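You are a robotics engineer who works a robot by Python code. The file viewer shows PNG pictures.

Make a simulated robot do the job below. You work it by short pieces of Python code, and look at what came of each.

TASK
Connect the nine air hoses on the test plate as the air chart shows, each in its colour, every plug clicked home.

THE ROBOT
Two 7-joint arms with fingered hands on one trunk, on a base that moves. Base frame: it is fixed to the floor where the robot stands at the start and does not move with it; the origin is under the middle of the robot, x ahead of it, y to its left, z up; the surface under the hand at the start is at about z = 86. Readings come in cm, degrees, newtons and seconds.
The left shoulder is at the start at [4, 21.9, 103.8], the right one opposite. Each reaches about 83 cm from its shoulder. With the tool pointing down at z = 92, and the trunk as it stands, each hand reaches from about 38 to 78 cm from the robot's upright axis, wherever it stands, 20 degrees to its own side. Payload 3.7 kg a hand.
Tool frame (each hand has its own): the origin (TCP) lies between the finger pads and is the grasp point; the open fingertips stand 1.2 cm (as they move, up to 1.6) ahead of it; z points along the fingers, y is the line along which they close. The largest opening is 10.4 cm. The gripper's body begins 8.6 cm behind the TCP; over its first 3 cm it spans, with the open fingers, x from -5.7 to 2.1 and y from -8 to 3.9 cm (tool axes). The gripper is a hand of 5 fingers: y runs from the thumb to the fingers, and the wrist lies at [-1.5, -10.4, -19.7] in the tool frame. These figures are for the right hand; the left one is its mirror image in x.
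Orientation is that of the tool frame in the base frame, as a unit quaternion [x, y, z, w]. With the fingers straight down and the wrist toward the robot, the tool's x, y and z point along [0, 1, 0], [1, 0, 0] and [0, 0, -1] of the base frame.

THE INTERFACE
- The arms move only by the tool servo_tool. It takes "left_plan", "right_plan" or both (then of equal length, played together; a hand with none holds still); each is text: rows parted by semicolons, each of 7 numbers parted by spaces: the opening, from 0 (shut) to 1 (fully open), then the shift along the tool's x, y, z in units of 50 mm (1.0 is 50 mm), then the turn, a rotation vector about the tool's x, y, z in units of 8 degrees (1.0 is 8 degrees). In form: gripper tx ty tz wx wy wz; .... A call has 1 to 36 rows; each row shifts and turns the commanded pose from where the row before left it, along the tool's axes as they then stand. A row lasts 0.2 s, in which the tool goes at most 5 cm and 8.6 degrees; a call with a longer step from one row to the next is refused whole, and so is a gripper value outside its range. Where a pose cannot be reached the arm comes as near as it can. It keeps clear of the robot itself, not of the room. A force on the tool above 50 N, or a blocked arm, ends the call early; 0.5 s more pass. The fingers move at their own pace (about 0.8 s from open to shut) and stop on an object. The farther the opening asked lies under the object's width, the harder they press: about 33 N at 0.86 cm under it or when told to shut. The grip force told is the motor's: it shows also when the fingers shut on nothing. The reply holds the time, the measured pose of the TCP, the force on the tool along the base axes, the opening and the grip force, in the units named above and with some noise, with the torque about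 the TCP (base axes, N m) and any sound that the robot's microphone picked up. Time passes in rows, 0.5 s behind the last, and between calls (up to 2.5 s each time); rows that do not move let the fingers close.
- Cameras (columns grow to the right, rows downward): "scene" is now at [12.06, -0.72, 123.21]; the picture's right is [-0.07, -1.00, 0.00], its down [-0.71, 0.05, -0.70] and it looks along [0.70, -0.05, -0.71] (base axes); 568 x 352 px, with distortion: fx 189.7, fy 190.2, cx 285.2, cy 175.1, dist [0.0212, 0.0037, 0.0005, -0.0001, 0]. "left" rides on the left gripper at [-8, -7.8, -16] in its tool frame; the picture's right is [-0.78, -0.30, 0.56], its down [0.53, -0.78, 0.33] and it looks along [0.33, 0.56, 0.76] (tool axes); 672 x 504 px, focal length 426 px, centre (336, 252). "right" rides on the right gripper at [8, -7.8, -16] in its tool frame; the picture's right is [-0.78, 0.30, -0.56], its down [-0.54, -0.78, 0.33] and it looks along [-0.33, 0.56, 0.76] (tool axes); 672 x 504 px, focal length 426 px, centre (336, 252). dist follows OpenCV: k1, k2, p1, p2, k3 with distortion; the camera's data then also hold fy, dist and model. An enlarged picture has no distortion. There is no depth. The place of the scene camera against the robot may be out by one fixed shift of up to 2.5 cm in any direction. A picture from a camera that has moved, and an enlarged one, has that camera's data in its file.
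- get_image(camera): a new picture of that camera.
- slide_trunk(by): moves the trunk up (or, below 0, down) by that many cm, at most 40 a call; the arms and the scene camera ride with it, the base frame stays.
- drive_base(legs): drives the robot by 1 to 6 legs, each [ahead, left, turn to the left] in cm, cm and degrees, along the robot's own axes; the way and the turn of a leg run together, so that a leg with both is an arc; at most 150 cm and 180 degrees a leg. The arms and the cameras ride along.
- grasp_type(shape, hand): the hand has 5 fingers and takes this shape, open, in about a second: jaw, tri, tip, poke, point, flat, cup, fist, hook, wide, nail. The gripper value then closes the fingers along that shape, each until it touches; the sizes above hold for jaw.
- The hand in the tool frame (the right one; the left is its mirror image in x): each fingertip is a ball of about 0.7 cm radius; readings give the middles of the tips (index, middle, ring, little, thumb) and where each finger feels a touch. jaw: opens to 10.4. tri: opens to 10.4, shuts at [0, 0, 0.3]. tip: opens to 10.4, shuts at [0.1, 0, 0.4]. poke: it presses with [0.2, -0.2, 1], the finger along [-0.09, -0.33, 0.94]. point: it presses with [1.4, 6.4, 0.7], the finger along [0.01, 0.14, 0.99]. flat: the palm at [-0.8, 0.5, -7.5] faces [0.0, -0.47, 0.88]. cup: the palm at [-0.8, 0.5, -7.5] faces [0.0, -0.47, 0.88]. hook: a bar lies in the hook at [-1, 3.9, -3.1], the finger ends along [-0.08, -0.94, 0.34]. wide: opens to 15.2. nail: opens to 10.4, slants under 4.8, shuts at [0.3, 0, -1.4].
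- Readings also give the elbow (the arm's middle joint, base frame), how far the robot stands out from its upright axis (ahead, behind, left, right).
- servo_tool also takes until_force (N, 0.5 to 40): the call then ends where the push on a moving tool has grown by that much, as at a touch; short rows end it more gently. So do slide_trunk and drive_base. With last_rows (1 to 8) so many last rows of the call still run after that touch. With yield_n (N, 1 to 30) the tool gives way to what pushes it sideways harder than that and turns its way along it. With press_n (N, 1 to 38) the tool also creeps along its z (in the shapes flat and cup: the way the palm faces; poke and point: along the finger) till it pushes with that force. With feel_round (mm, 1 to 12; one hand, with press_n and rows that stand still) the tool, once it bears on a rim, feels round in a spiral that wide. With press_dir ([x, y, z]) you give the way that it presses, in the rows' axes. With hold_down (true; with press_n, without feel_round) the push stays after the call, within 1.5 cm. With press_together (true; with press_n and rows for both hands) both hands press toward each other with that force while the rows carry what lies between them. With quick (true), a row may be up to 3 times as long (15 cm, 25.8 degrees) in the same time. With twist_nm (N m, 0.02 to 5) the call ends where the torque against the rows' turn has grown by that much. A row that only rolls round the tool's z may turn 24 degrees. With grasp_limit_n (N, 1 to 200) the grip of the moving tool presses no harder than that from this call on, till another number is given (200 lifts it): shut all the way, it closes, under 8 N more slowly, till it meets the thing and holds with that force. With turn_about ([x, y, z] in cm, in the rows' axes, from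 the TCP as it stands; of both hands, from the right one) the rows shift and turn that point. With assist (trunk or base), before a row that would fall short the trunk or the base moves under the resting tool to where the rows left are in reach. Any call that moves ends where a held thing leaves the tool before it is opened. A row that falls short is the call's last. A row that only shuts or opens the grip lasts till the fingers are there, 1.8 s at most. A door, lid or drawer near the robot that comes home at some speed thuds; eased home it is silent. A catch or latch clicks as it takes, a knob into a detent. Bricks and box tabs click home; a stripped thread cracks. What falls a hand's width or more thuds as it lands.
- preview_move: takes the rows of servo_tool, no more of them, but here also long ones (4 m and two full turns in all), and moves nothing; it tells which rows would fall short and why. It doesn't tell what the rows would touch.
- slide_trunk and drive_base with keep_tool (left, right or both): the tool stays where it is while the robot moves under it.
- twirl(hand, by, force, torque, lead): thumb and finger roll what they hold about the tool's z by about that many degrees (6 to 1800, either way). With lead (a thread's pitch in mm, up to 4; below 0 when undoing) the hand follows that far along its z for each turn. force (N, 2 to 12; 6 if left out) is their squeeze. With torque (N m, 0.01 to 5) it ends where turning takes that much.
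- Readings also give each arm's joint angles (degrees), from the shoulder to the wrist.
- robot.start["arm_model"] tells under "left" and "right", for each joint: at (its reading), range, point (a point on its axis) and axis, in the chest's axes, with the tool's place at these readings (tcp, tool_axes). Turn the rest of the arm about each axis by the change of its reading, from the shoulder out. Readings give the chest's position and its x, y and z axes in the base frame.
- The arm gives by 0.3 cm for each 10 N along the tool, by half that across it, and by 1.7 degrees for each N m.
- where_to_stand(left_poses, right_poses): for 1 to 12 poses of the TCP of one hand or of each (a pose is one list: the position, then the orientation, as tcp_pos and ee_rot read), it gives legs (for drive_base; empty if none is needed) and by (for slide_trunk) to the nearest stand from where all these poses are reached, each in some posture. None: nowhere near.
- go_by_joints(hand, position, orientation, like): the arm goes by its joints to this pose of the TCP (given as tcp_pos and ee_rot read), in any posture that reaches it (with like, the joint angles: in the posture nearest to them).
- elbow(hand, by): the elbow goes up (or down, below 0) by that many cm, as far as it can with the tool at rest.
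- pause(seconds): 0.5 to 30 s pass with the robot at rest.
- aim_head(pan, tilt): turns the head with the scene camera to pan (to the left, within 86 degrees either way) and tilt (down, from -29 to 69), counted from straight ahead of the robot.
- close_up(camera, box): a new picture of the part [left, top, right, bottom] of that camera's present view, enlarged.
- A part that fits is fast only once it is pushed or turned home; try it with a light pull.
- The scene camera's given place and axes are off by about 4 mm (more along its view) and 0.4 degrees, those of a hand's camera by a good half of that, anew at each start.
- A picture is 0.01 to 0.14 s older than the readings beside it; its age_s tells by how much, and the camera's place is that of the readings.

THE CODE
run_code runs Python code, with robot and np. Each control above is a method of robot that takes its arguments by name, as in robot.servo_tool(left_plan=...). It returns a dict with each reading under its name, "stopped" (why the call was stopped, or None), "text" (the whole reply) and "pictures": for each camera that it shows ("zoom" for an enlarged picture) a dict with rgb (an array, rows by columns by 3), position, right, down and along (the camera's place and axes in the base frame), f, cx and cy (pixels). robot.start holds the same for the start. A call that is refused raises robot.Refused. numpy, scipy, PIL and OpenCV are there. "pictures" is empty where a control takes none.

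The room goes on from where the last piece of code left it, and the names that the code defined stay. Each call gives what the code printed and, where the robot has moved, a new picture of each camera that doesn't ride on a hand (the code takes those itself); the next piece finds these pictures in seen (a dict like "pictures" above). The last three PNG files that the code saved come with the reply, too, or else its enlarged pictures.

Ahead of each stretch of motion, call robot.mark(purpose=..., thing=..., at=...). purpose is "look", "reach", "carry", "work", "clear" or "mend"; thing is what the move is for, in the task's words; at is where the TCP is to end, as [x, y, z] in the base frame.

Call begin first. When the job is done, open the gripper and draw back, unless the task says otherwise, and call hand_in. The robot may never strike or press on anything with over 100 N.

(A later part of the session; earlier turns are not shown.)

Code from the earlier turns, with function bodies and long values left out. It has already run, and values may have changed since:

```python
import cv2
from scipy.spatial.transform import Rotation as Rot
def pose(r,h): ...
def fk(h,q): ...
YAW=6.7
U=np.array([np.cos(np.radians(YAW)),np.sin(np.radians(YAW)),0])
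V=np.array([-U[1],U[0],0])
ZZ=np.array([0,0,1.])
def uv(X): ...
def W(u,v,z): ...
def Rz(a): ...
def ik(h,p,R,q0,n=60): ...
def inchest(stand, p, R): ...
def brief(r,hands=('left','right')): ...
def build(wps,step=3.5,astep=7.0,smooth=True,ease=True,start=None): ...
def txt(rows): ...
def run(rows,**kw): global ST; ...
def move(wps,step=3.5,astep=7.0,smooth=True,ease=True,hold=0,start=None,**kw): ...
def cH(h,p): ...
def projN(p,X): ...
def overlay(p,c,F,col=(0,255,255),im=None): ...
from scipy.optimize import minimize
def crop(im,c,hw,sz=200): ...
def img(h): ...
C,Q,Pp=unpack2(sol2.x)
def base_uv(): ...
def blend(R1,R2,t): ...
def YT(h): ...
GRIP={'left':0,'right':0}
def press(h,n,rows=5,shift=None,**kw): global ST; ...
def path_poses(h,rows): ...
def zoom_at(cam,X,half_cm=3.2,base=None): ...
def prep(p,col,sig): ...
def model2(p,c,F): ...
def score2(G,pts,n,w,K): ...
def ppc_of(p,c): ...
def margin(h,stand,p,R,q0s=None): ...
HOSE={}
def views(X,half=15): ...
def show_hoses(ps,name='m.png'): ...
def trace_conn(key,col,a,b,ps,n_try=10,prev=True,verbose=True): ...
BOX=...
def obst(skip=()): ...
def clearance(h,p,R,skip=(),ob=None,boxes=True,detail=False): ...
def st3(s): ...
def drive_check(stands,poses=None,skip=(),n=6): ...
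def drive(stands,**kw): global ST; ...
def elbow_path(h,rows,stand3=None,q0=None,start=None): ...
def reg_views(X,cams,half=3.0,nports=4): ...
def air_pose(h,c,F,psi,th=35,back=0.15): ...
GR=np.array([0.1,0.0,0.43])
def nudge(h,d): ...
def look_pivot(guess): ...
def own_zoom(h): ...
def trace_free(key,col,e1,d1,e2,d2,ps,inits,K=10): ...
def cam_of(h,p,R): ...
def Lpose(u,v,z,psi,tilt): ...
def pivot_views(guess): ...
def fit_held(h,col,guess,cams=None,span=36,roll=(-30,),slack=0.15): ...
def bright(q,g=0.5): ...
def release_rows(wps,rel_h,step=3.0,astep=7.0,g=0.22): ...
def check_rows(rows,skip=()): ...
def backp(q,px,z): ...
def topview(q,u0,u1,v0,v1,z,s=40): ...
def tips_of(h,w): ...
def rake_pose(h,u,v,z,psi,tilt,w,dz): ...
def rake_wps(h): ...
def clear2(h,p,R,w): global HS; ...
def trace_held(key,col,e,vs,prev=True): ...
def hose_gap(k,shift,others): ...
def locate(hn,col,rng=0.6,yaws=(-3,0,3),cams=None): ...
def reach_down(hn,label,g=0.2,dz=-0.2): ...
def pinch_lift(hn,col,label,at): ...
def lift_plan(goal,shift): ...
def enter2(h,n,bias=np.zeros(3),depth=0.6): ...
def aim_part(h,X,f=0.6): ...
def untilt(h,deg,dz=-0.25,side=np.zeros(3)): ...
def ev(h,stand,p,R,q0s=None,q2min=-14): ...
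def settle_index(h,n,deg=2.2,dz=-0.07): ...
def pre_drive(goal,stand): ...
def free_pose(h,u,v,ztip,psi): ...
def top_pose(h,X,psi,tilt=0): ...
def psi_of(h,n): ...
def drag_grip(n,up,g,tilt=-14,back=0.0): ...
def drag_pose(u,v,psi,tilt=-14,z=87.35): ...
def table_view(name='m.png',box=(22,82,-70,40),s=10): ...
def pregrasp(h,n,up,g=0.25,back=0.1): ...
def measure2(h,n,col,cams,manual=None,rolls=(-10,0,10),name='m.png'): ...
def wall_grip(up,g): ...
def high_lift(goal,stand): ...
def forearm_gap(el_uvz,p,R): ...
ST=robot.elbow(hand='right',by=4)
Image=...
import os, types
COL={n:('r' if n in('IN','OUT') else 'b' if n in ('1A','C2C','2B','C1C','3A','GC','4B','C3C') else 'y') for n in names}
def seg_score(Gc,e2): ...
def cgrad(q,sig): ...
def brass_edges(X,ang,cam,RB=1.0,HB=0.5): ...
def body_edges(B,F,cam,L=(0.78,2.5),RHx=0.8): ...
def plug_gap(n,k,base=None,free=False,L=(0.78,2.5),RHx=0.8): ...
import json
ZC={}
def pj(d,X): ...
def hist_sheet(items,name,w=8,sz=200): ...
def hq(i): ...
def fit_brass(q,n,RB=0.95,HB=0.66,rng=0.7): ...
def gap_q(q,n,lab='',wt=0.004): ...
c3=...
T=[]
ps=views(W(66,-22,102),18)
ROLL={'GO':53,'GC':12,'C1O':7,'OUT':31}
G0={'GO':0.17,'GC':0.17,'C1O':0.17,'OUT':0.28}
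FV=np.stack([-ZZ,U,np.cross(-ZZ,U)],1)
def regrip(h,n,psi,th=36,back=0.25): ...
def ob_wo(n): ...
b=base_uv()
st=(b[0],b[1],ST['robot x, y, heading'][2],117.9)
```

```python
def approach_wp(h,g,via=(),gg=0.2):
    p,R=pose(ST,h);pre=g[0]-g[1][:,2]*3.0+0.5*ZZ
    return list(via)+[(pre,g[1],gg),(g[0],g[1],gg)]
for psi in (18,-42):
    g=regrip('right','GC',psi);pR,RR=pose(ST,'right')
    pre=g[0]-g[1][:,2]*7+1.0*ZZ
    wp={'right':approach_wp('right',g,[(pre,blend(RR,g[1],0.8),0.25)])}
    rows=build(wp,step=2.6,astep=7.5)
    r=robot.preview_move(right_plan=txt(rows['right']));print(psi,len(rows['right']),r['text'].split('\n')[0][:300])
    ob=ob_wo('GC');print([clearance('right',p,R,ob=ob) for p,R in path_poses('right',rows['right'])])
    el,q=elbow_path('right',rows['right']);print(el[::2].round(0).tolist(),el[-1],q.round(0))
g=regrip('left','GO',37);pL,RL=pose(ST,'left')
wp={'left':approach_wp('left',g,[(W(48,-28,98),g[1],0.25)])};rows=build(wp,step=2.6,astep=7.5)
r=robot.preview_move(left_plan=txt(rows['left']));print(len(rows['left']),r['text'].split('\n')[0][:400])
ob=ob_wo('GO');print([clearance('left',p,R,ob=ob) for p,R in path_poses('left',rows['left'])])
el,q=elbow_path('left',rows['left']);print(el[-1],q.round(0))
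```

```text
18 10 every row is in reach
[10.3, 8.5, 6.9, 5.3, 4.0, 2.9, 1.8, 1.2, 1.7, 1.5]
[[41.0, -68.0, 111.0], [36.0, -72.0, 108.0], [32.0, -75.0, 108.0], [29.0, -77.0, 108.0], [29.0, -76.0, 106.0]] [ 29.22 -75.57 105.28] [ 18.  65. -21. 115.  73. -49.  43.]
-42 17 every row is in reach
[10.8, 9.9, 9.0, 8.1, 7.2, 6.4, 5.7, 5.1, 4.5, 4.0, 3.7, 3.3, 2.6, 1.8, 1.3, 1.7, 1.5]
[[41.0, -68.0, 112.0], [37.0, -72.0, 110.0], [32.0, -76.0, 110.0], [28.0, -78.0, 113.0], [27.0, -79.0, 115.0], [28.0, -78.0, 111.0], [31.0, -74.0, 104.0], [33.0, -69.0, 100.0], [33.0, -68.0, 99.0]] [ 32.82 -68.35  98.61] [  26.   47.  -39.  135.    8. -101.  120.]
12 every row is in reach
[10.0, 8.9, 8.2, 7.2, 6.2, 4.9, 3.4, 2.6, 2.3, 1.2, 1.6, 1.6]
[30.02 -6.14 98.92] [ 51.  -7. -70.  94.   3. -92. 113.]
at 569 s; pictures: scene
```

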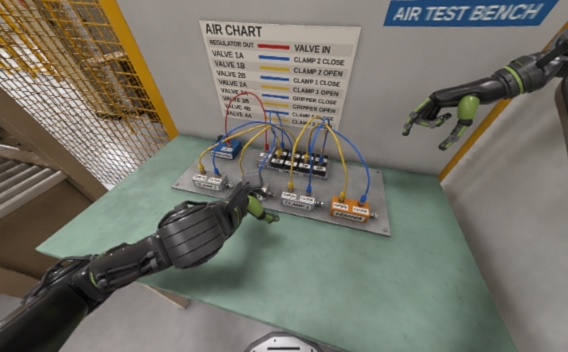

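```python
g=regrip('left','GO',37);pre=g[0]-g[1][:,2]*3.0+0.3*ZZ
wp={'left':[(W(49,-27.5,98),g[1],0.26),(pre,g[1],0.24)]}
robot.mark(purpose='reach',thing='yellow plug in GRIPPER OPEN (stands 2 mm proud)',at=g[0].round(1).tolist())
move(wp,step=3.0,astep=7)
def plug_pos(n,cams):
    T=[];A_=np.zeros((3,3));b_=np.zeros(3);out={}
    for k in cams:
        q=zoom_at(k,Q[n]+1.2*ZZ,2.8)
        if q is None: continue
        r=gap_q(q,n,k[0],0.01);T.append(r['t']);out[k]=r
        d=r['X']-q['position'];d/=np.linalg.norm(d);Xp=r['X']+d*(Q[n][2]-r['X'][2])/d[2]
        print(n,k,'gap %.2f'%r['gap'],r['axis'],'roll %.0f (%.1f %.1f)'%(r['roll'],r['sb'],r['sp']),'port shift',uv(r['X']-Q[n]),'on plane',uv(Xp-Q[n]))
    Image.fromarray(np.hstack([cv2.resize(t,(440,440),interpolation=cv2.INTER_CUBIC) for t in T])).save('m.png');return out
o=plug_pos('GO',['left','right','scene'])
```

```text
t 572.1 stopped: None | base [9.57, -28.62, 21.7] chest z 118.12
  left uvz [ 55.89 -32.91  96.64] F [-0.1, -0.1, -0.1] T [-0.01, -0.04, -0.02] w 2.34 gf 0.1 q [55, -2, -70, 102, 8, -96, 114]
  >> left joints allow a turn about the tool's z of: [280.0, -70.0]
  >> stops so far: 1
   err left [-0.03  0.24  0.16] deg 0.6
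GO left gap 0.55 [-0.06  0.01 -1.  ] roll 52 (3.1 5.5) port shift [0.32 0.43 0.32] on plane [0.45 0.44 0.  ]
GO right gap 0.14 [ 0.02 -0.01 -1.  ] roll 54 (5.5 13.1) port shift [-0.07  0.09  0.04] on plane [-0.07  0.11  0.  ]
GO scene gap -0.27 [ 0.   -0.02 -1.  ] roll 54 (1.3 2.3) port shift [0.1  0.85 0.32] on plane [0.37 0.8  0.  ]
at 572 s; pictures: scene, m.png
```

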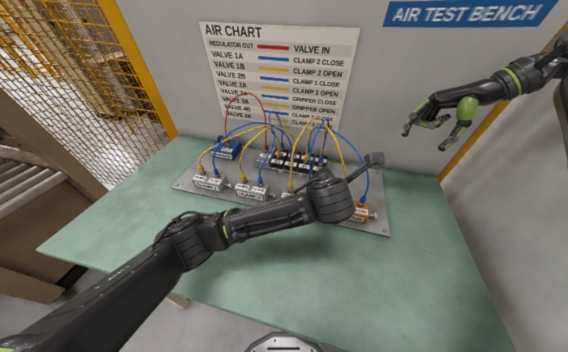

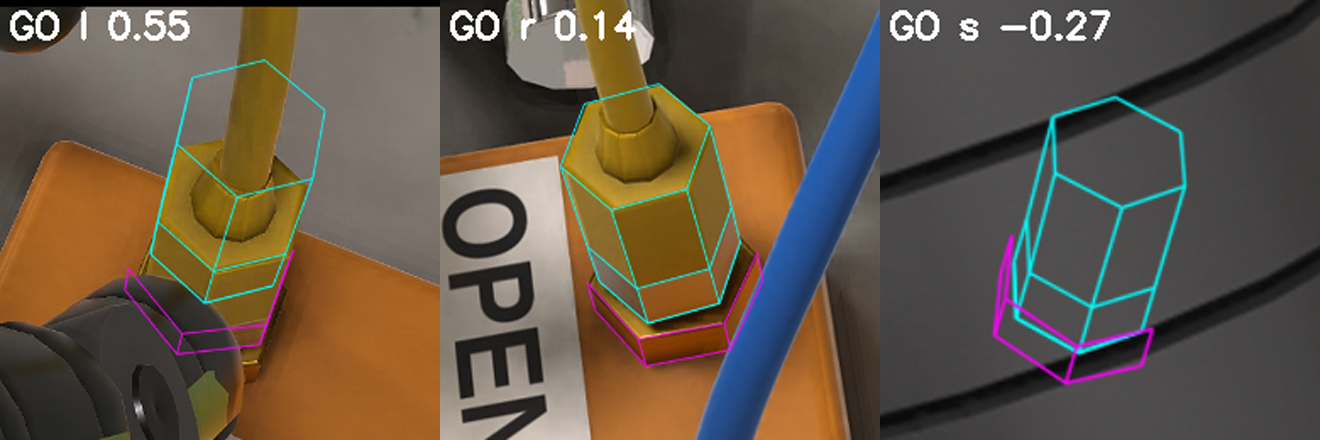

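```python
def body_pos(n,k,roll=None,gap=None):
    c0=Q[n]+(1.3+(G0[n] if gap is None else gap))*ZZ;q=zoom_at(k,c0,2.8);ppc=ppc_of(q,c0)
    F=FV@Rot.from_euler('x',ROLL[n] if roll is None else roll,degrees=True).as_matrix()
    GG={s:cgrad(q,max(s*ppc,0.8)) for s in (0.05,0.02)};Gm=prep(q,COL[n],0.04*ppc)
    def cc_(x): return c0+U*x[0]+V*x[1]
    def cost(x,G): return -seg_score(G,projN(q,body_edges(cc_(x)-1.3*ZZ,F,q['position'],(0.81,2.58),0.8)))/ppc-score2(Gm,*model2(q,cc_(x),F))[0]
    x=np.array(min([(cost([a,b],GG[0.05]),[a,b]) for a in np.arange(-.8,.81,.07) for b in np.arange(-.8,.81,.07)],key=lambda t:t[0])[1])
    for s in (0.05,0.02): o=minimize(cost,x,args=(GG[s],),method='Nelder-Mead',options=dict(initial_simplex=np.vstack([x,x+np.diag([s,s])])));x=o.x
    print(n,k,'offset',x.round(2),'score %.1f'%-o.fun)
    return cc_(x)-c0,crop(overlay(q,cc_(x),F),projN(q,c0),2.6*ppc,440)
dl,t1=body_pos('GO','left');dr,t2=body_pos('GO','right');Image.fromarray(np.hstack([t1,t2])).save('m.png')
print(ST['left_fingertips'])
```

```text
GO left offset [-0.04  0.32] score 7.3
GO right offset [-0.11  0.1 ] score 13.6
[[0.02, 2.0, 0.4], [0.74, -0.34, -4.75], [2.53, -0.65, -5.54], [3.59, -0.82, -6.08], [-0.11, -2.12, 0.41]]
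at 572 s; pictures: m.png
```

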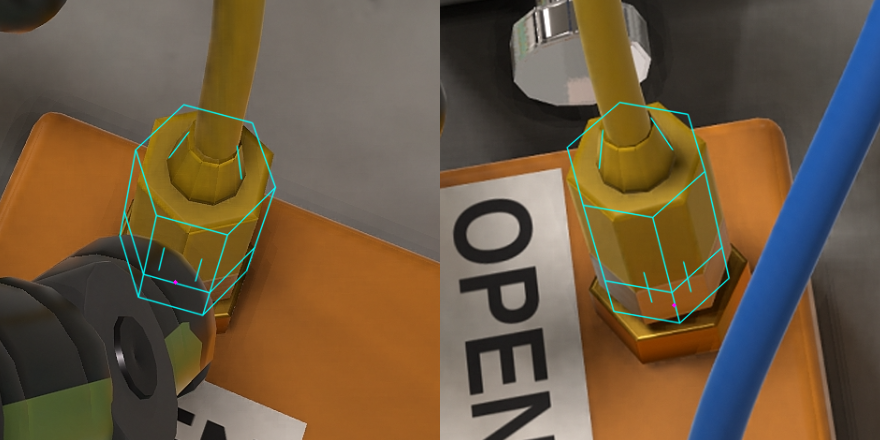

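```python
def body_pos(n,k,roll=None,gap=None):
    c0=Q[n]+(1.3+(G0[n] if gap is None else gap))*ZZ;q=zoom_at(k,c0,2.8);ppc=ppc_of(q,c0)
    F=FV@Rot.from_euler('x',ROLL[n] if roll is None else roll,degrees=True).as_matrix();F2=F@Rot.from_euler('x',30,degrees=True).as_matrix()
    GG={s:cgrad(q,max(s*ppc,0.8)) for s in (0.05,0.02)};Gm=prep(q,COL[n],0.04*ppc)
    def cc_(x): return c0+U*x[0]+V*x[1]
    def cost(x,G): return -seg_score(G,projN(q,body_edges(cc_(x)-1.3*ZZ,F,q['position'],(0.81,2.58),0.8)))/ppc-score2(Gm,*model2(q,cc_(x),F2))[0]
    x=np.array(min([(cost([a,b],GG[0.05]),[a,b]) for a in np.arange(-.8,.81,.07) for b in np.arange(-.8,.81,.07)],key=lambda t:t[0])[1])
    for s in (0.05,0.02): o=minimize(cost,x,args=(GG[s],),method='Nelder-Mead',options=dict(initial_simplex=np.vstack([x,x+np.diag([s,s])])));x=o.x
    print(n,k,'offset',x.round(2),'score %.1f'%-o.fun)
    return cc_(x)-c0,crop(overlay(q,cc_(x),F2),projN(q,c0),2.6*ppc,440)
dl,t1=body_pos('GO','left');dr,t2=body_pos('GO','right');Image.fromarray(np.hstack([t1,t2])).save('m.png')
```

```text
GO left offset [-0.03  0.33] score 9.1
GO right offset [-0.11  0.11] score 16.2
at 572 s; pictures: m.png
```

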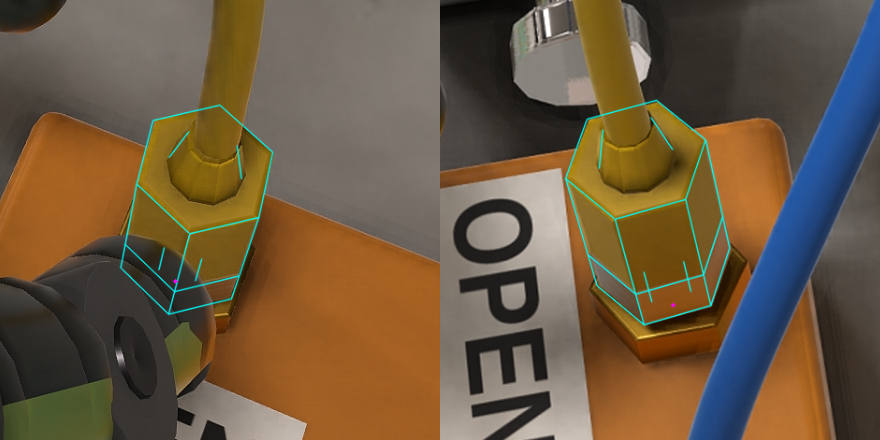

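```python
def press_home(h,n,g,label,N=20):
    global ST
    robot.mark(purpose='reach',thing=label,at=g[0].round(1).tolist())
    move({h:[(g[0],g[1],GRIP[h])]},step=1.5,astep=6)
    if ST['stopped']: return
    robot.mark(purpose='work',thing='press home: '+label,at=(g[0]-0.3*ZZ).round(1).tolist())
    ST=robot.servo_tool(**{h+'_plan':'0 0 0 0 0 0 0'},grasp_limit_n=22);GRIP[h]=0;brief(ST,[h])
    if ST['stopped'] or ST[h+'_grip_width']<0.35: return
    press(h,N,6,grasp_limit_n=22)
g=regrip('left','GO',37);g=(g[0]-0.05*U+0.22*V,g[1])
press_home('left','GO',g,'yellow plug in GRIPPER OPEN')
o=plug_pos('GO',['right'])
```

```text
t 573.4 stopped: None | base [9.57, -28.62, 21.7] chest z 118.06
  left uvz [ 56.97 -34.47  93.59] F [0.4, 0.1, 0.2] T [0.0, 0.01, -0.01] w 2.34 gf 0.1 q [60, -2, -78, 96, 12, -91, 122]
  >> left joints allow a turn about the tool's z of: [310.0, -50.0]
  >> stops so far: 1
   err left [-0.04 -0.21 -0.16] deg 0.3
t 574.7 stopped: None | base [9.58, -28.63, 21.7] chest z 118.06
  left uvz [ 56.99 -34.52  93.56] F [1.1, -1.9, 0.3] T [-0.01, 0.01, 0.04] w 0.85 gf 9.6 q [60, -2, -78, 96, 12, -90, 122]
  >> left_touch: [[0.08, 0.68, 0.29], -, -, -, [0.26, -0.83, 0.24]]
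  >> left joints allow a turn about the tool's z of: [310.0, -50.0]
  >> stops so far: 1
t 576.1 stopped: None | base [9.58, -28.63, 21.7] chest z 118.08
  left uvz [ 57.29 -34.52  92.68] F [4.9, -3.1, 16.7] T [0.03, -0.02, -0.01] w 0.84 gf 22.1 q [59, -2, -79, 95, 10, -89, 123]
  >> left_touch: [[0.03, 0.47, 0.23], -, -, -, [-0.08, -0.73, 0.07]]
  >> left joints allow a turn about the tool's z of: [320.0, -50.0]
  >> stops so far: 1
   moved [ 0.3   0.   -0.88]
GO right gap 0.07 [-0.01 -0.09 -1.  ] roll 47 (2.8 7.9) port shift [-0.15  0.03 -0.02] on plane [-0.15  0.02  0.  ]
at 576 s; pictures: scene, m.png
```

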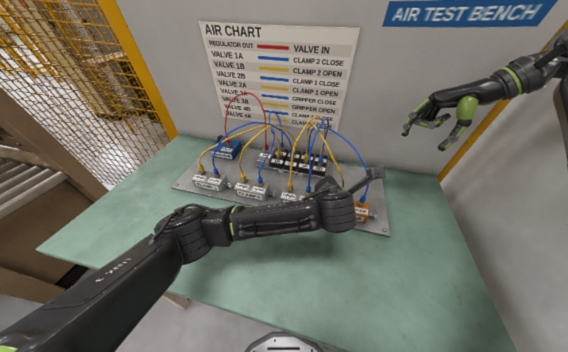

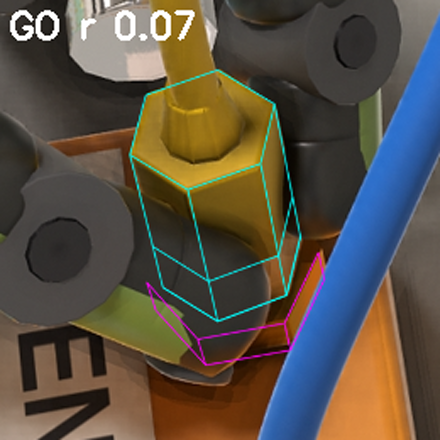

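```python
def last_ids():
    out={}
    for f in os.listdir('pics'):
        if f.endswith('_zoom.json'):
            i=int(f.split('_')[0])
            if i not in ZC: ZC[i]=json.load(open('pics/'+f))
    return sorted(ZC)
ids=last_ids();cr=cH('right',img('right'))['position']
sel=[i for i in ids[-14:] if np.linalg.norm(np.array(ZC[i]['position'])-cr)<2 and abs(pj(ZC[i],Q['GO']+1.2*ZZ)[0]-[336,252]).max()<120];print(sel)
def cmp_tiles(n,ids_,half=2.2,sz=520):
    T=[]
    for i in ids_:
        q=hq(i);e,pp_=pj(ZC[i],Q[n]+1.4*ZZ);t=crop(q['rgb'],e,half*pp_,sz).copy()
        for y in range(20,sz,40): cv2.line(t,(0,y),(sz,y),(255,255,255),1) if y%80==20 else None
        cv2.putText(t,str(i),(5,16),0,0.6,(0,255,255),2);T.append(t)
    Image.fromarray(np.hstack(T)).save('m.png')
cmp_tiles('GO',[sel[0],sel[-1]])
```

```text
[1989, 1996, 2000, 2005]
at 576 s; pictures: m.png
```

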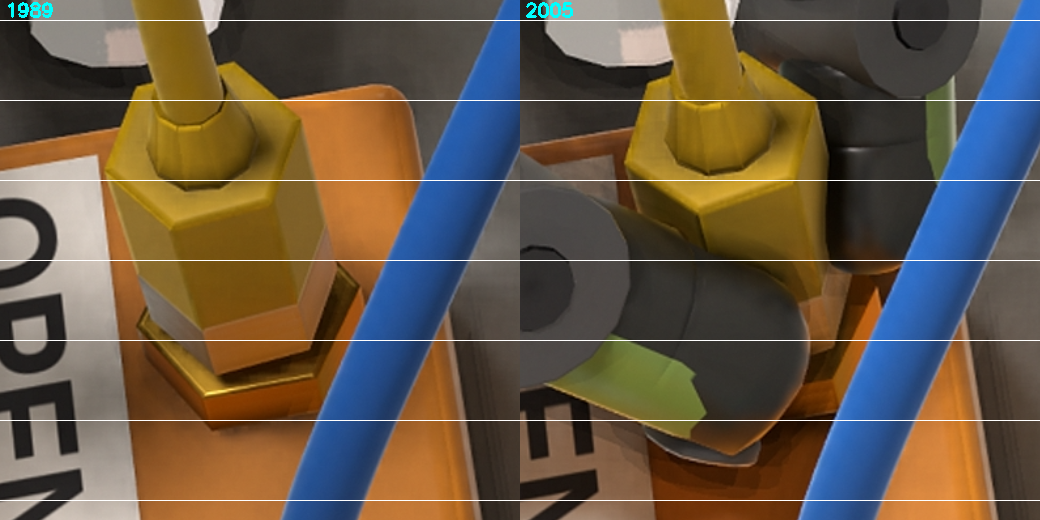

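```python
f=np.array(ST['left_force']);sh=np.r_[f[:2],0]*0.03
press('left',21,6,shift=sh,grasp_limit_n=22)
o=plug_pos('GO',['right'])
ids=last_ids();i_press=ids[-1]
```

```text
t 577.4 stopped: None | base [9.57, -28.63, 21.7] chest z 118.08
  left uvz [ 57.45 -34.68  92.34] F [3.8, -4.2, 17.1] T [0.05, -0.02, 0.05] w 0.88 gf 21.8 q [58, -2, -79, 94, 9, -88, 123]
  >> left_touch: [[-0.13, 0.35, 0.2], -, -, -, [-0.31, -0.6, -0.13]]
  >> left joints allow a turn about the tool's z of: [320.0, -50.0]
  >> stops so far: 1
   moved [ 0.15 -0.16 -0.34]
GO right gap 0.02 [-0.11 -0.07 -0.99] roll 37 (2.5 4.4) port shift [-0.31 -0.39 -0.33] on plane [-0.29 -0.57  0.  ]
at 577 s; pictures: scene, m.png
```

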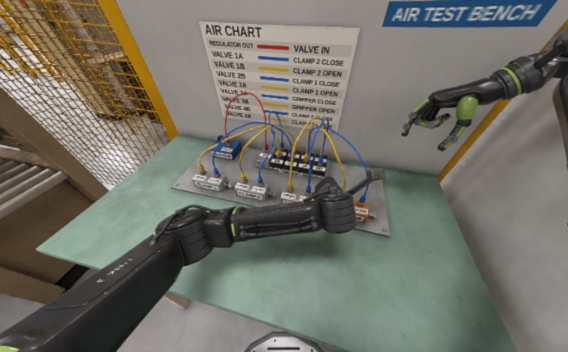

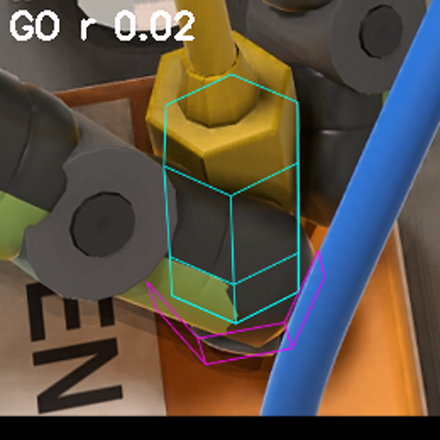

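```python
pL,RL=pose(ST,'left')
wps={'left':[(W(53,-30.5,97.5),RL,0.26),(W(48,-25,98.5),RL,0.3)]}
rows,wp=release_rows(wps,['left'],step=3.0,astep=6)
ob=ob_wo('GO');print([clearance('left',p,R,ob=ob) for p,R in path_poses('left',rows['left'])])
robot.mark(purpose='clear',thing='yellow plug in GRIPPER OPEN',at=wps['left'][-1][0].round(1).tolist())
run(rows)
o=plug_pos('GO',['right','left','scene'])
```

```text
[1.3, 1.3, 0.8, 1.3, 2.5, 2.4, 3.7, 5.1, 5.9]
t 579.8 stopped: None | base [9.58, -28.63, 21.7] chest z 117.96
  left uvz [ 47.9  -25.24  99.33] F [0.3, 0.7, -0.7] T [-0.01, -0.02, 0.0] w 3.02 gf 0.0 q [66, 16, -78, 127, 22, -105, 129]
  >> left joints allow a turn about the tool's z of: [360.0, -40.0]
  >> stops so far: 1
GO right gap 0.01 [ 0.01 -0.03 -1.  ] roll 48 (5.6 12.1) port shift [-0.11  0.11  0.04] on plane [-0.11  0.13  0.  ]
GO left gap -0.02 [ 0.01 -0.04 -1.  ] roll 47 (5.5 13.9) port shift [-0.04  0.15  0.01] on plane [-0.04  0.15  0.  ]
GO scene gap -0.02 [ 0.01 -0.04 -1.  ] roll 48 (4.7 11.4) port shift [0.08 0.07 0.1 ] on plane [0.17 0.05 0.  ]
at 580 s; pictures: scene, m.png
```

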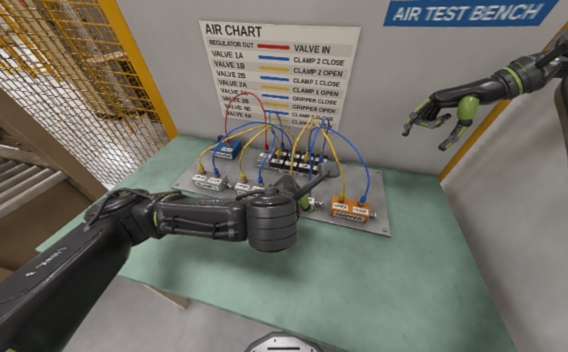

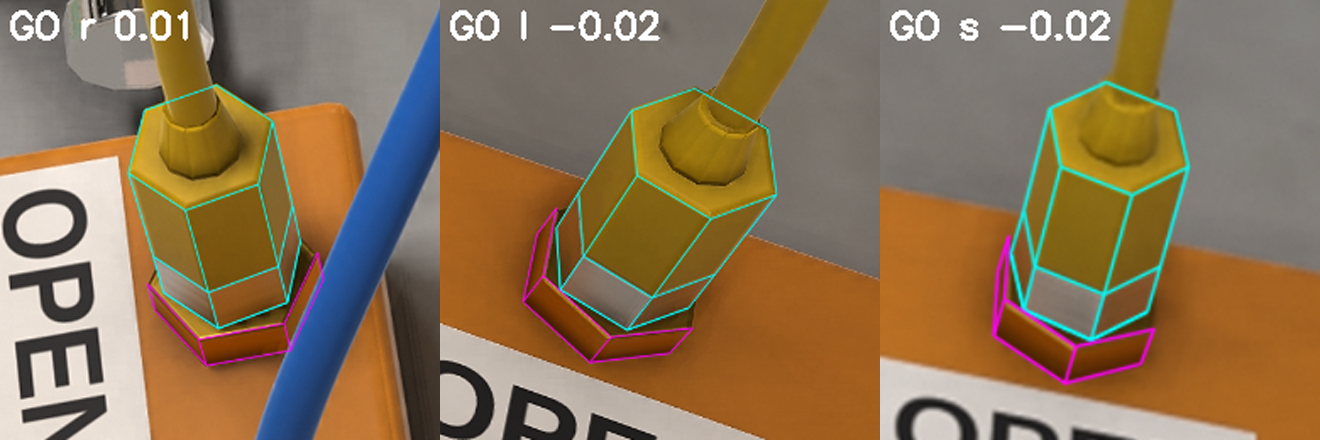

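```python
ob=ob_wo('OUT')
for th in (30,36,42,48):
    print(th,[(psi,clearance('left',*regrip('left','OUT',psi,th,0.4),ob=ob,detail=True)) for psi in (-10,0,10,20,30,40,50,60)])
HX=np.vstack([v[0] for v in HOSE.values()])
def fa_gap(h,el_uvz,p,R):
    A_=W(*el_uvz);B_=p+R@np.array([-1.5*(1 if h=='right' else -1),-10.4,-19.7]);P_=A_+(B_-A_)*np.linspace(0,1,30)[:,None]
    return round(float(np.linalg.norm(P_[:,None]-HX[None],axis=2).min()-4.5),1)
for s in [(6,-19,YAW+15),(6,-15,YAW+10),(8,-12,YAW+8),(6,-10,YAW+5),(8,-8,YAW),(5,-14,YAW+12)]:
    print(s);drive_check([s],n=6)
    for h,n,psi in (('right','GC',18),('left','C1O',23),('left','OUT',5),('left','OUT',20),('left','OUT',50)):
        g=regrip(h,n,psi,40 if n=='OUT' else 36);st=(*s,117.9);q,e=ik(h,*inchest(st,*g),ST[h+'_joint angles'],200)
        el=uv(Rz(s[2])@(fk(h,q)[2][3]+[0.4,0,0])+W(s[0],s[1],117.9))
        print('  ',h,n,psi,'e %.3f'%e,q.round().astype(int),el.round(0),fa_gap(h,el,*g),'margin',round(margin(h,st,*g)[0]))
```

```text
30 [(-10, '1.2 knob s46'), (0, '1.0 knob s47'), (10, '1.0 knob s47'), (20, '1.3 knob s47'), (30, '1.4 knob s3'), (40, '1.2 knob s3'), (50, '1.0 knob s3'), (60, '1.0 knob s3')]
36 [(-10, '0.7 knob s46'), (0, '0.6 knob s47'), (10, '0.6 knob s47'), (20, '0.9 knob s47'), (30, '1.3 knob s3'), (40, '1.1 knob s3'), (50, '1.0 knob s3'), (60, '0.3 hose 2A s70')]
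42 [(-10, '0.2 knob s46'), (0, '0.1 knob s47'), (10, '0.1 knob s47'), (20, '0.5 knob s47'), (30, '1.1 knob s47'), (40, '1.0 knob s3'), (50, '0.8 hose 2A s71'), (60, '-0.6 hose 2A s70')]
48 [(-10, '-0.3 knob s46'), (0, '-0.4 knob s47'), (10, '-0.3 knob s47'), (20, '0.1 knob s47'), (30, '0.8 knob s47'), (40, '0.9 knob s3'), (50, '0.2 hose 2A s71'), (60, '-1.4 hose 2A s70')]
(6, -19, 21.7)
drive clearance {'left': [6.6, 6.7, 6.8, 7.3, 7.9, 7.1], 'right': [9.9, 8.6, 7.4, 6.3, 5.3, 4.5]}
   right GC 18 e 0.000 [-15  83   3 108 106 -36  15] [ 25. -69. 114.] 15.1 margin 36
   left C1O 23 e 0.001 [ 67  55 -77 102  54 -41  80] [ 16.  32. 111.] 16.2 margin 43
   left OUT 5 e 0.001 [ 77  12 -68  18 112 -49  -6] [ 33.  16. 112.] 10.7 margin 16
   left OUT 20 e 0.001 [ 75  24 -78  49  88 -34  40] [ 29.  22. 111.] 8.4 margin 47
   left OUT 50 e 0.000 [ 69  23 -71  67  31 -53 105] [ 29.  21. 108.] 4.1 margin 47
(6, -15, 16.7)
drive clearance {'left': [6.6, 6.7, 6.7, 7.2, 7.5, 6.5], 'right': [10.0, 8.8, 7.6, 6.6, 5.8, 5.1]}
   right GC 18 e 0.000 [  8  73 -10 100 102 -50  10] [ 23. -65. 108.] 15.1 margin 44
   left C1O 23 e 0.000 [ 64  58 -74 109  45 -46  91] [ 18.  36. 110.] 16.2 margin 35
   left OUT 5 e 0.000 [ 74  27 -75  45 105 -40  15] [ 32.  25. 111.] 11.3 margin 43
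   left OUT 20 e 0.000 [ 74  32 -79  62  74 -33  59] [ 30.  27. 111.] 8.4 margin 55
   left OUT 50 e 0.000 [ 67  28 -71  75  27 -59 112] [ 31.  25. 107.] 4.1 margin 51
(8, -12, 14.7)
drive clearance {'left': [6.4, 6.0, 6.0, 6.5, 5.3, 3.9], 'right': [9.9, 8.5, 7.3, 6.2, 5.2, 4.5]}
   right GC 18 e 0.000 [  3  75  -6  99 108 -50   4] [ 22. -63. 109.] 15.1 margin 39
   left C1O 23 e 0.000 [ 61  61 -73 117  39 -50  99] [ 21.  39. 110.] 16.2 margin 27
   left OUT 5 e 0.000 [ 75  34 -80  62  97 -35  31] [ 33.  30. 111.] 11.4 margin 57
   left OUT 20 e 0.000 [ 72  37 -78  74  61 -36  74] [ 32.  31. 110.] 8.4 margin 60
   left OUT 50 e 0.000 [ 66  30 -71  84  23 -65 118] [ 33.  28. 107.] 4.1 margin 51
(6, -10, 11.7)
drive clearance {'left': [6.7, 6.8, 6.9, 7.5, 6.8, 5.7], 'right': [10.0, 8.7, 7.6, 6.7, 6.1, 5.9]}
   right GC 18 e 0.000 [ 21  65 -15  90 102 -61   2] [ 21. -59. 106.] 15.1 margin 42
   left C1O 23 e 0.000 [ 61  60 -73 116  37 -52 102] [ 22.  40. 110.] 16.2 margin 28
   left OUT 5 e 0.000 [ 75  34 -80  60  96 -34  33] [ 33.  31. 111.] 11.4 margin 57
   left OUT 20 e 0.000 [ 71  37 -77  72  59 -37  76] [ 32.  32. 110.] 8.4 margin 60
   left OUT 50 e 0.000 [ 66  30 -71  81  23 -66 119] [ 33.  29. 107.] 4.1 margin 50
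(8, -8, 6.7)
drive clearance {'left': [6.4, 6.3, 6.0, 6.1, 6.1, 4.7], 'right': [10.3, 9.3, 8.5, 7.8, 7.2, 6.9]}
   right GC 18 e 0.000 [ 27  61 -18  88 100 -66   0] [ 21. -57. 105.] 15.1 margin 45
   left C1O 23 e 0.000 [ 57  67 -72 126  31 -56 110] [ 25.  42. 111.] 16.2 margin 18
   left OUT 5 e 0.000 [ 73  46 -82  75  84 -32  49] [ 35.  35. 112.] 11.4 margin 68
   left OUT 20 e 0.001 [ 68  46 -74  85  49 -40  87] [ 34.  35. 110.] 8.4 margin 59
   left OUT 50 e 0.000 [ 63  37 -70  92  21 -72 124] [ 36.  32. 107.] 4.1 margin 44
(5, -14, 18.7)
drive clearance {'left': [6.9, 7.0, 7.5, 8.3, 7.3, 6.5], 'right': [9.6, 8.1, 6.7, 5.6, 4.9, 4.1]}
   right GC 18 e 0.000 [  2  76  -5  98 108 -48   6] [ 22. -64. 110.] 15.1 margin 39
   left C1O 23 e 0.000 [ 65  53 -75 106  45 -47  90] [ 18.  36. 110.] 16.2 margin 38
   left OUT 5 e 0.000 [ 75  19 -73  36 106 -42  10] [ 32.  23. 111.] 11.2 margin 34
   left OUT 20 e 0.000 [ 75  25 -79  56  76 -33  55] [ 30.  26. 111.] 8.4 margin 49
   left OUT 50 e 0.000 [ 69  22 -71  69  27 -57 111] [ 30.  24. 108.] 4.1 margin 45
at 580 s; pictures: none, as the robot has not moved
```

```python
gRr=regrip('right','GC',18,34,0.4);gLl=regrip('left','C1O',23,34,0.4)
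robot.mark(purpose='reach',thing='plugs in GRIPPER CLOSE and CLAMP 1 OPEN (stand 2 mm proud)',at=gRr[0].round(1).tolist())
drive([(6,-15,YAW+10)])
pR,RR=pose(ST,'right');pL,RL=pose(ST,'left')
preR=gRr[0]-gRr[1][:,2]*3+0.3*ZZ;preL=gLl[0]-gLl[1][:,2]*3+0.3*ZZ
wp={'right':[(W(60.5,-45.5,106),blend(RR,gRr[1],0.55),0.35),(gRr[0]-gRr[1][:,2]*6+0.8*ZZ,blend(RR,gRr[1],0.95),0.26),(preR,gRr[1],0.24)],
    'left':[(W(48,5,99.5),blend(RL,gLl[1],0.5),0.28),(W(53,15,98.8),gLl[1],0.26),(preL,gLl[1],0.24)]}
rows=build(wp,step=3.2,astep=7);check_rows(rows)
for h in rows:
    el,q=elbow_path(h,rows[h]);print(h,el[::2].round(0).tolist(),q.round(0),min(fa_gap(h,e,p,R) for e,(p,R) in zip(el,path_poses(h,rows[h]))))
```

```text
t 581.8 stopped: None | base [7.62, -14.36, 16.6] chest z 117.82
  left uvz [ 48.14 -14.32  99.22] F [-0.4, -0.5, 0.2] T [0.01, 0.02, 0.01] w 3.02 gf 0.0 q [66, 15, -78, 127, 22, -105, 129]
  right uvz [ 60.43 -38.71 112.02] F [-0.4, 0.2, 0.0] T [0.0, -0.01, -0.04] w 6.21 gf 0.1 q [70, 50, -27, 68, 101, -106, -12]
  >> stops so far: 1
  base uv [  5.89 -15.15   0.  ]
13 rows every row is in reach
right clear [5.0, 4.7, 4.5, 4.6, 4.9, 5.3, 5.5, 4.7, 3.8, 2.9, 2.1, 1.5, 1.2]
left clear [5.6, 4.6, 4.5, 5.3, 6.6, 6.2, 6.0, 5.5, 4.2, 3.8, 3.0, 1.7, 1.2]
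elbow -65.6
hand gap 30.1
right [[38.0, -56.0, 112.0], [36.0, -58.0, 111.0], [33.0, -60.0, 110.0], [31.0, -62.0, 110.0], [27.0, -64.0, 109.0], [23.0, -65.0, 110.0], [23.0, -66.0, 110.0]] [ 12.  75. -10. 100. 104. -54.  11.] 17.4
left [[33.0, 20.0, 106.0], [29.0, 26.0, 107.0], [24.0, 32.0, 108.0], [18.0, 36.0, 110.0], [15.0, 37.0, 112.0], [15.0, 37.0, 112.0], [17.0, 36.0, 111.0]] [ 63.  61. -68. 111.  51. -51.  84.] 18.9
at 582 s; pictures: scene
```

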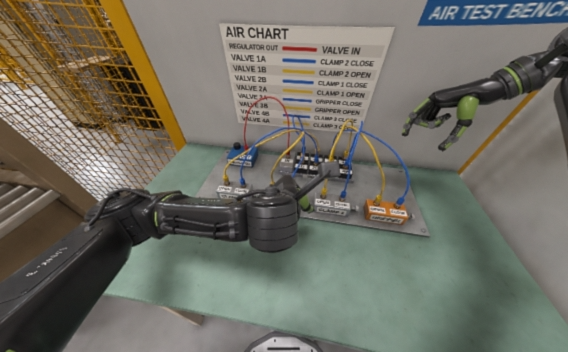

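```python
run(rows)
print(uv(np.array(ST['right_elbow'])),uv(np.array(ST['left_elbow'])))
dR,t1=body_pos('GC','right');dRs,t2=body_pos('GC','scene');dL,t3=body_pos('C1O','left');dLs,t4=body_pos('C1O','scene')
Image.fromarray(np.hstack([t1,t2,t3,t4])).save('a.png')
o=plug_pos('C2O',['scene'])
```

```text
t 585.5 stopped: None | base [7.62, -14.37, 16.5] chest z 118.01
  right uvz [ 57.7  -42.    96.43] F [0.6, 0.6, 0.5] T [-0.01, -0.01, 0.0] w 2.48 gf 0.1 q [12, 74, -9, 100, 103, -54, 11]
  left uvz [56.47 13.61 96.66] F [0.0, -0.2, 0.1] T [0.02, -0.01, -0.02] w 2.5 gf 0.1 q [63, 61, -67, 111, 52, -51, 84]
  >> left joints allow a turn about the tool's z of: [30.0, -130.0]
  >> right joints allow a turn about the tool's z of: [180.0, -100.0]
  >> stops so far: 1
[ 22.72 -65.74 109.87] [ 16.63  36.25 111.13]
GC right offset [ 0.14 -0.17] score 11.4
GC scene offset [ 0.18 -0.17] score 17.4
C1O left offset [ 0.05 -0.22] score 10.2
C1O scene offset [ 0.15 -0.05] score 12.2
C2O scene gap 0.01 [ 0.03 -0.04 -1.  ] roll 39 (5.0 13.1) port shift [ 0.08 -0.02  0.07] on plane [ 0.14 -0.    0.  ]
at 585 s; pictures: scene, a.png, m.png
```

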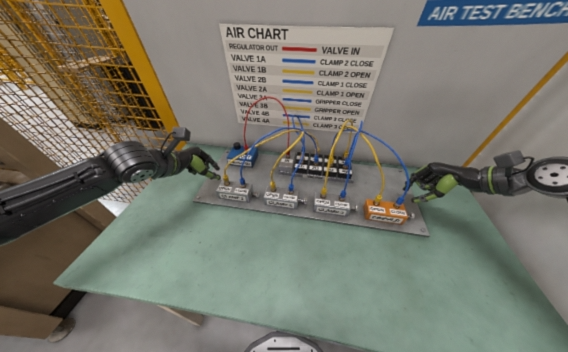

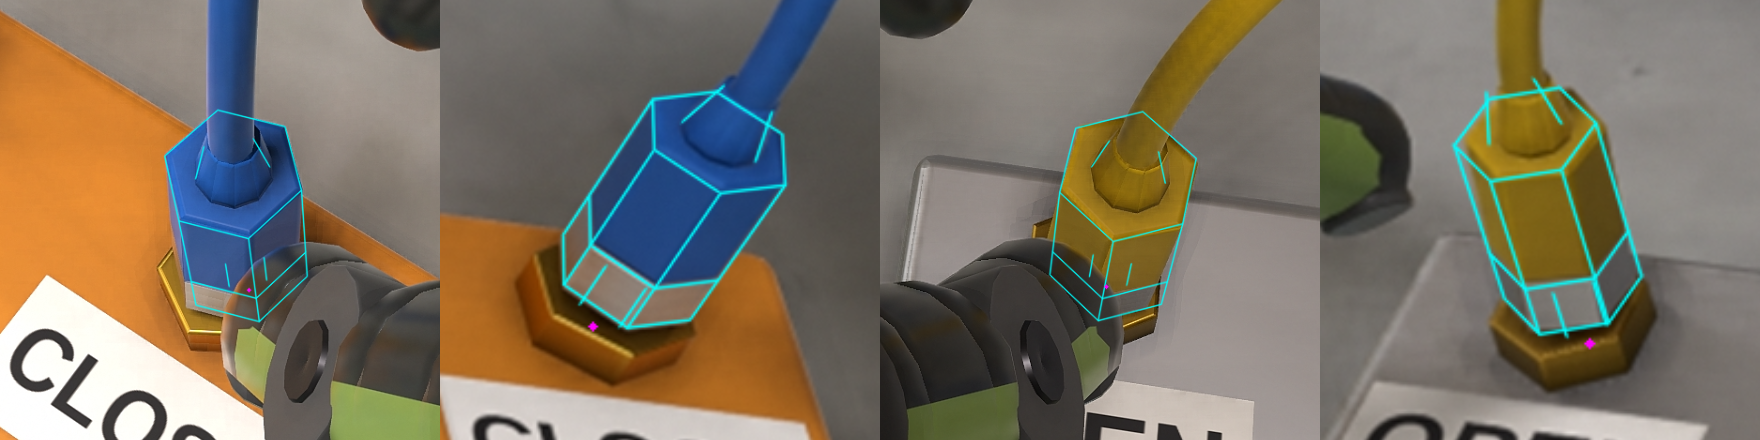

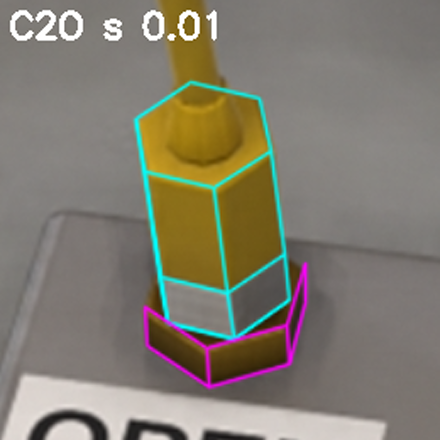

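```python
gR2=(gRr[0]+0.15*U-0.17*V,gRr[1]);gL2=(gLl[0]+0.08*U-0.17*V,gLl[1])
move({'right':[(*gR2,0.24)],'left':[(*gL2,0.24)]},step=1.5,astep=6)
if not ST['stopped']:
    robot.mark(purpose='work',thing='press home: blue plug in GRIPPER CLOSE',at=(gR2[0]-0.5*ZZ).round(1).tolist())
    ST=robot.servo_tool(left_plan='0 0 0 0 0 0 0',right_plan='0 0 0 0 0 0 0',grasp_limit_n=22);GRIP['left']=GRIP['right']=0;brief(ST)
    if not ST['stopped'] and min(ST['left_grip_width'],ST['right_grip_width'])>0.35:
        press('right',19,6,grasp_limit_n=22)
        robot.mark(purpose='work',thing='press home: yellow plug in CLAMP 1 OPEN',at=(gL2[0]-0.5*ZZ).round(1).tolist())
        press('left',19,6,grasp_limit_n=22)
T=[]
for n,k in (('GC','right'),('GC','scene'),('C1O','left'),('C1O','scene')):
    q=zoom_at(k,Q[n]+1.3*ZZ,3);T.append(crop(np.asarray(q['rgb']),projN(q,Q[n]+ZZ),2.6*ppc_of(q,Q[n]),420))
Image.fromarray(np.hstack(T)).save('a.png')
```

```text
t 586.7 stopped: None | base [7.62, -14.37, 16.5] chest z 118.01
  right uvz [ 57.34 -40.66  94.07] F [-0.8, 0.6, -0.4] T [0.0, 0.01, 0.02] w 2.48 gf 0.1 q [10, 73, -11, 102, 99, -51, 13]
  left uvz [56.99 11.99 93.94] F [0.1, 0.0, -1.2] T [-0.02, 0.02, -0.05] w 2.5 gf 0.2 q [60, 57, -68, 109, 46, -50, 87]
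  >> left joints allow a turn about the tool's z of: [30.0, -130.0]
  >> right joints allow a turn about the tool's z of: [190.0, -100.0]
  >> stops so far: 1
   err right [-0.   -0.11  0.21] deg 0.3
   err left [-0.23  0.11  0.04] deg 0.3
t 588.9 stopped: None | base [7.62, -14.38, 16.5] chest z 118.01
  left uvz [57.15 11.75 94.11] F [-0.1, -3.2, 0.2] T [-0.03, 0.01, -0.03] w 1.07 gf 22.4 q [60, 57, -68, 109, 46, -50, 87]
  right uvz [ 57.3  -40.63  94.02] F [-1.3, -1.7, 1.1] T [-0.02, 0.01, 0.02] w 0.91 gf 9.7 q [11, 72, -11, 102, 99, -51, 13]
  >> left_touch: [[-0.01, 0.78, 0.22], -, -, -, [0.22, -0.6, 0.04]]
  >> right_touch: [[0.12, 0.62, 0.45], -, -, -, [0.14, -0.79, 0.53]]
  >> left joints allow a turn about the tool's z of: [30.0, -130.0]
  >> right joints allow a turn about the tool's z of: [190.0, -100.0]
  >> stops so far: 1
t 590.4 stopped: None | base [7.62, -14.38, 16.5] chest z 117.99
  right uvz [ 57.59 -40.79  93.4 ] F [-1.8, -5.4, 16.9] T [0.09, 0.1, 0.06] w 0.85 gf 22.2 q [10, 72, -12, 101, 98, -50, 12]
  >> left_touch: [[0.13, 0.77, 0.17], -, -, -, [0.2, -0.6, 0.12]]
  >> right_touch: [[0.33, 0.46, 0.41], -, -, -, [0.57, -0.73, 0.39]]
  >> right joints allow a turn about the tool's z of: [190.0, -100.0]
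  >> stops so far: 1
   moved [ 0.29 -0.16 -0.62]
t 592.0 stopped: None | base [7.62, -14.37, 16.5] chest z 117.94
  left uvz [57.25 11.68 93.22] F [1.7, -2.7, 13.2] T [0.01, -0.05, 0.03] w 1.07 gf 22.1 q [59, 57, -68, 108, 44, -48, 87]
  >> left_touch: [[-0.15, 0.58, 0.23], -, -, -, [-0.2, -0.45, 0.16]]
  >> right_touch: [[0.3, 0.54, 0.41], -, -, -, [0.53, -0.59, 0.38]]
  >> left joints allow a turn about the tool's z of: [30.0, -130.0]
  >> stops so far: 1
   moved [ 0.18 -0.26 -0.82]
at 592 s; pictures: scene, a.png
```

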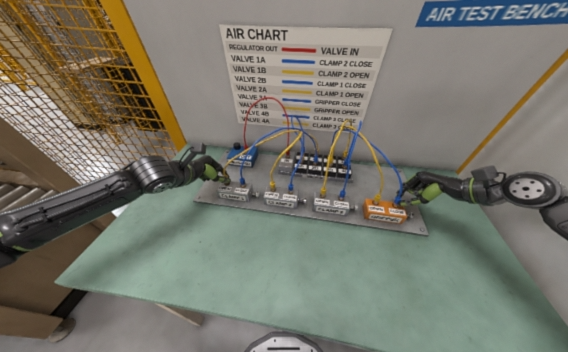

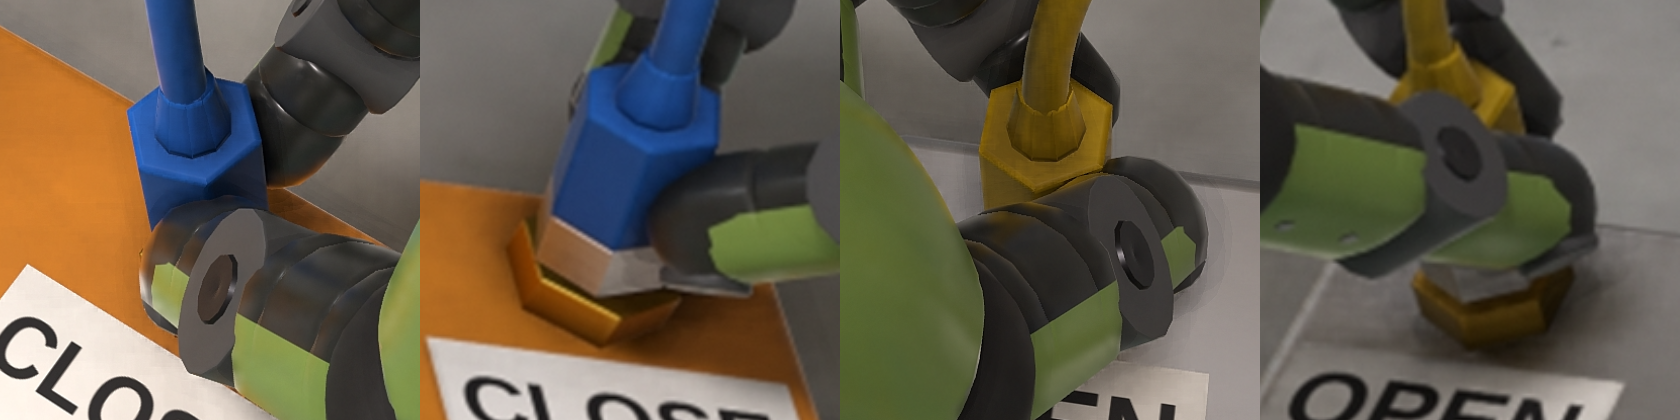

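```python
T=[]
for n,k in (('GC','scene'),('C1O','scene')):
    q=zoom_at(k,Q[n]+1.2*ZZ,2.8);r=gap_q(q,n,k[0],0.01);print(n,'gap %.2f'%r['gap'],r['axis'],r['roll'],r['sb'],r['sp'],uv(r['X']-Q[n]));T.append(cv2.resize(r['t'],(440,440),interpolation=cv2.INTER_CUBIC))
    q=zoom_at(k,Q[n]+0.5*ZZ,1.6);T.append(bright(crop(np.asarray(q['rgb']),projN(q,Q[n]+0.5*ZZ),1.6*ppc_of(q,Q[n]),440),0.75))
Image.fromarray(np.hstack(T)).save('a.png');print(ST['left_force'],ST['right_force'])
```

```text
GC gap 0.06 [-0.07 -0.14 -0.99] 16.87885845330004 5.175328734163142 10.622173868379614 [ 0.05 -0.08  0.03]
Traceback (most recent call last):
  File "code269", line 4, in <module>
    q=zoom_at(k,Q[n]+0.5*ZZ,1.6);T.append(bright(crop(np.asarray(q['rgb']),projN(q,Q[n]+0.5*ZZ),1.6*ppc_of(q,Q[n]),440),0.75))
                                          ~~~~~~^^^^^^^^^^^^^^^^^^^^^^^^^^^^^^^^^^^^^^^^^^^^^^^^^^^^^^^^^^^^^^^^^^^^^^^^^^^^^
  File "code113", line 2, in bright
    def bright(q,g=0.5): return (255*(np.asarray(q['rgb'])/255.)**g).astype(np.uint8)
                                                 ~^^^^^^^
IndexError: only integers, slices (`:`), ellipsis (`...`), numpy.newaxis (`None`) and integer or boolean arrays are valid indices
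at 592 s; pictures: 2049_zoom.png, 2051_zoom.png
```

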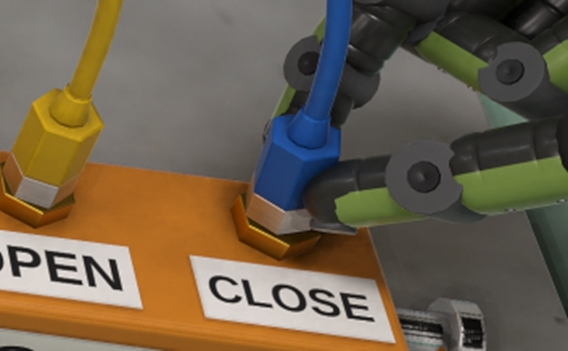

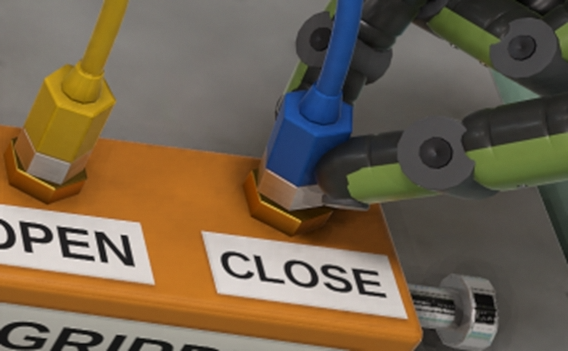

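```python
T=[]
for n,k in (('GC','scene'),('C1O','scene'),('C1O','right'),('GC','left')):
    q=zoom_at(k,Q[n]+1.2*ZZ,2.8)
    if q is None: continue
    r=gap_q(q,n,k[0],0.01);print(n,k,'gap %.2f'%r['gap'],r['axis'],round(r['roll']),round(r['sb'],1),round(r['sp'],1),uv(r['X']-Q[n]));T.append(cv2.resize(r['t'],(400,400),interpolation=cv2.INTER_CUBIC))
    if n=='C1O' and k=='scene': T.append(crop(bright(q,0.7),projN(q,Q[n]+0.5*ZZ),1.6*ppc_of(q,Q[n]),400))
Image.fromarray(np.hstack(T)).save('a.png');print(uv(np.array(ST['left_force'])),uv(np.array(ST['right_force'])))
```

```text
GC scene gap 0.07 [-0.07 -0.14 -0.99] 17 5.2 10.6 [ 0.05 -0.08  0.03]
C1O scene gap -0.01 [-0.07 -0.   -1.  ] 1 3.3 5.7 [0.05 0.   0.05]
[ 1.37 -2.88 13.2 ] [ 0.29 -3.56 15.5 ]
at 592 s; pictures: a.png
```

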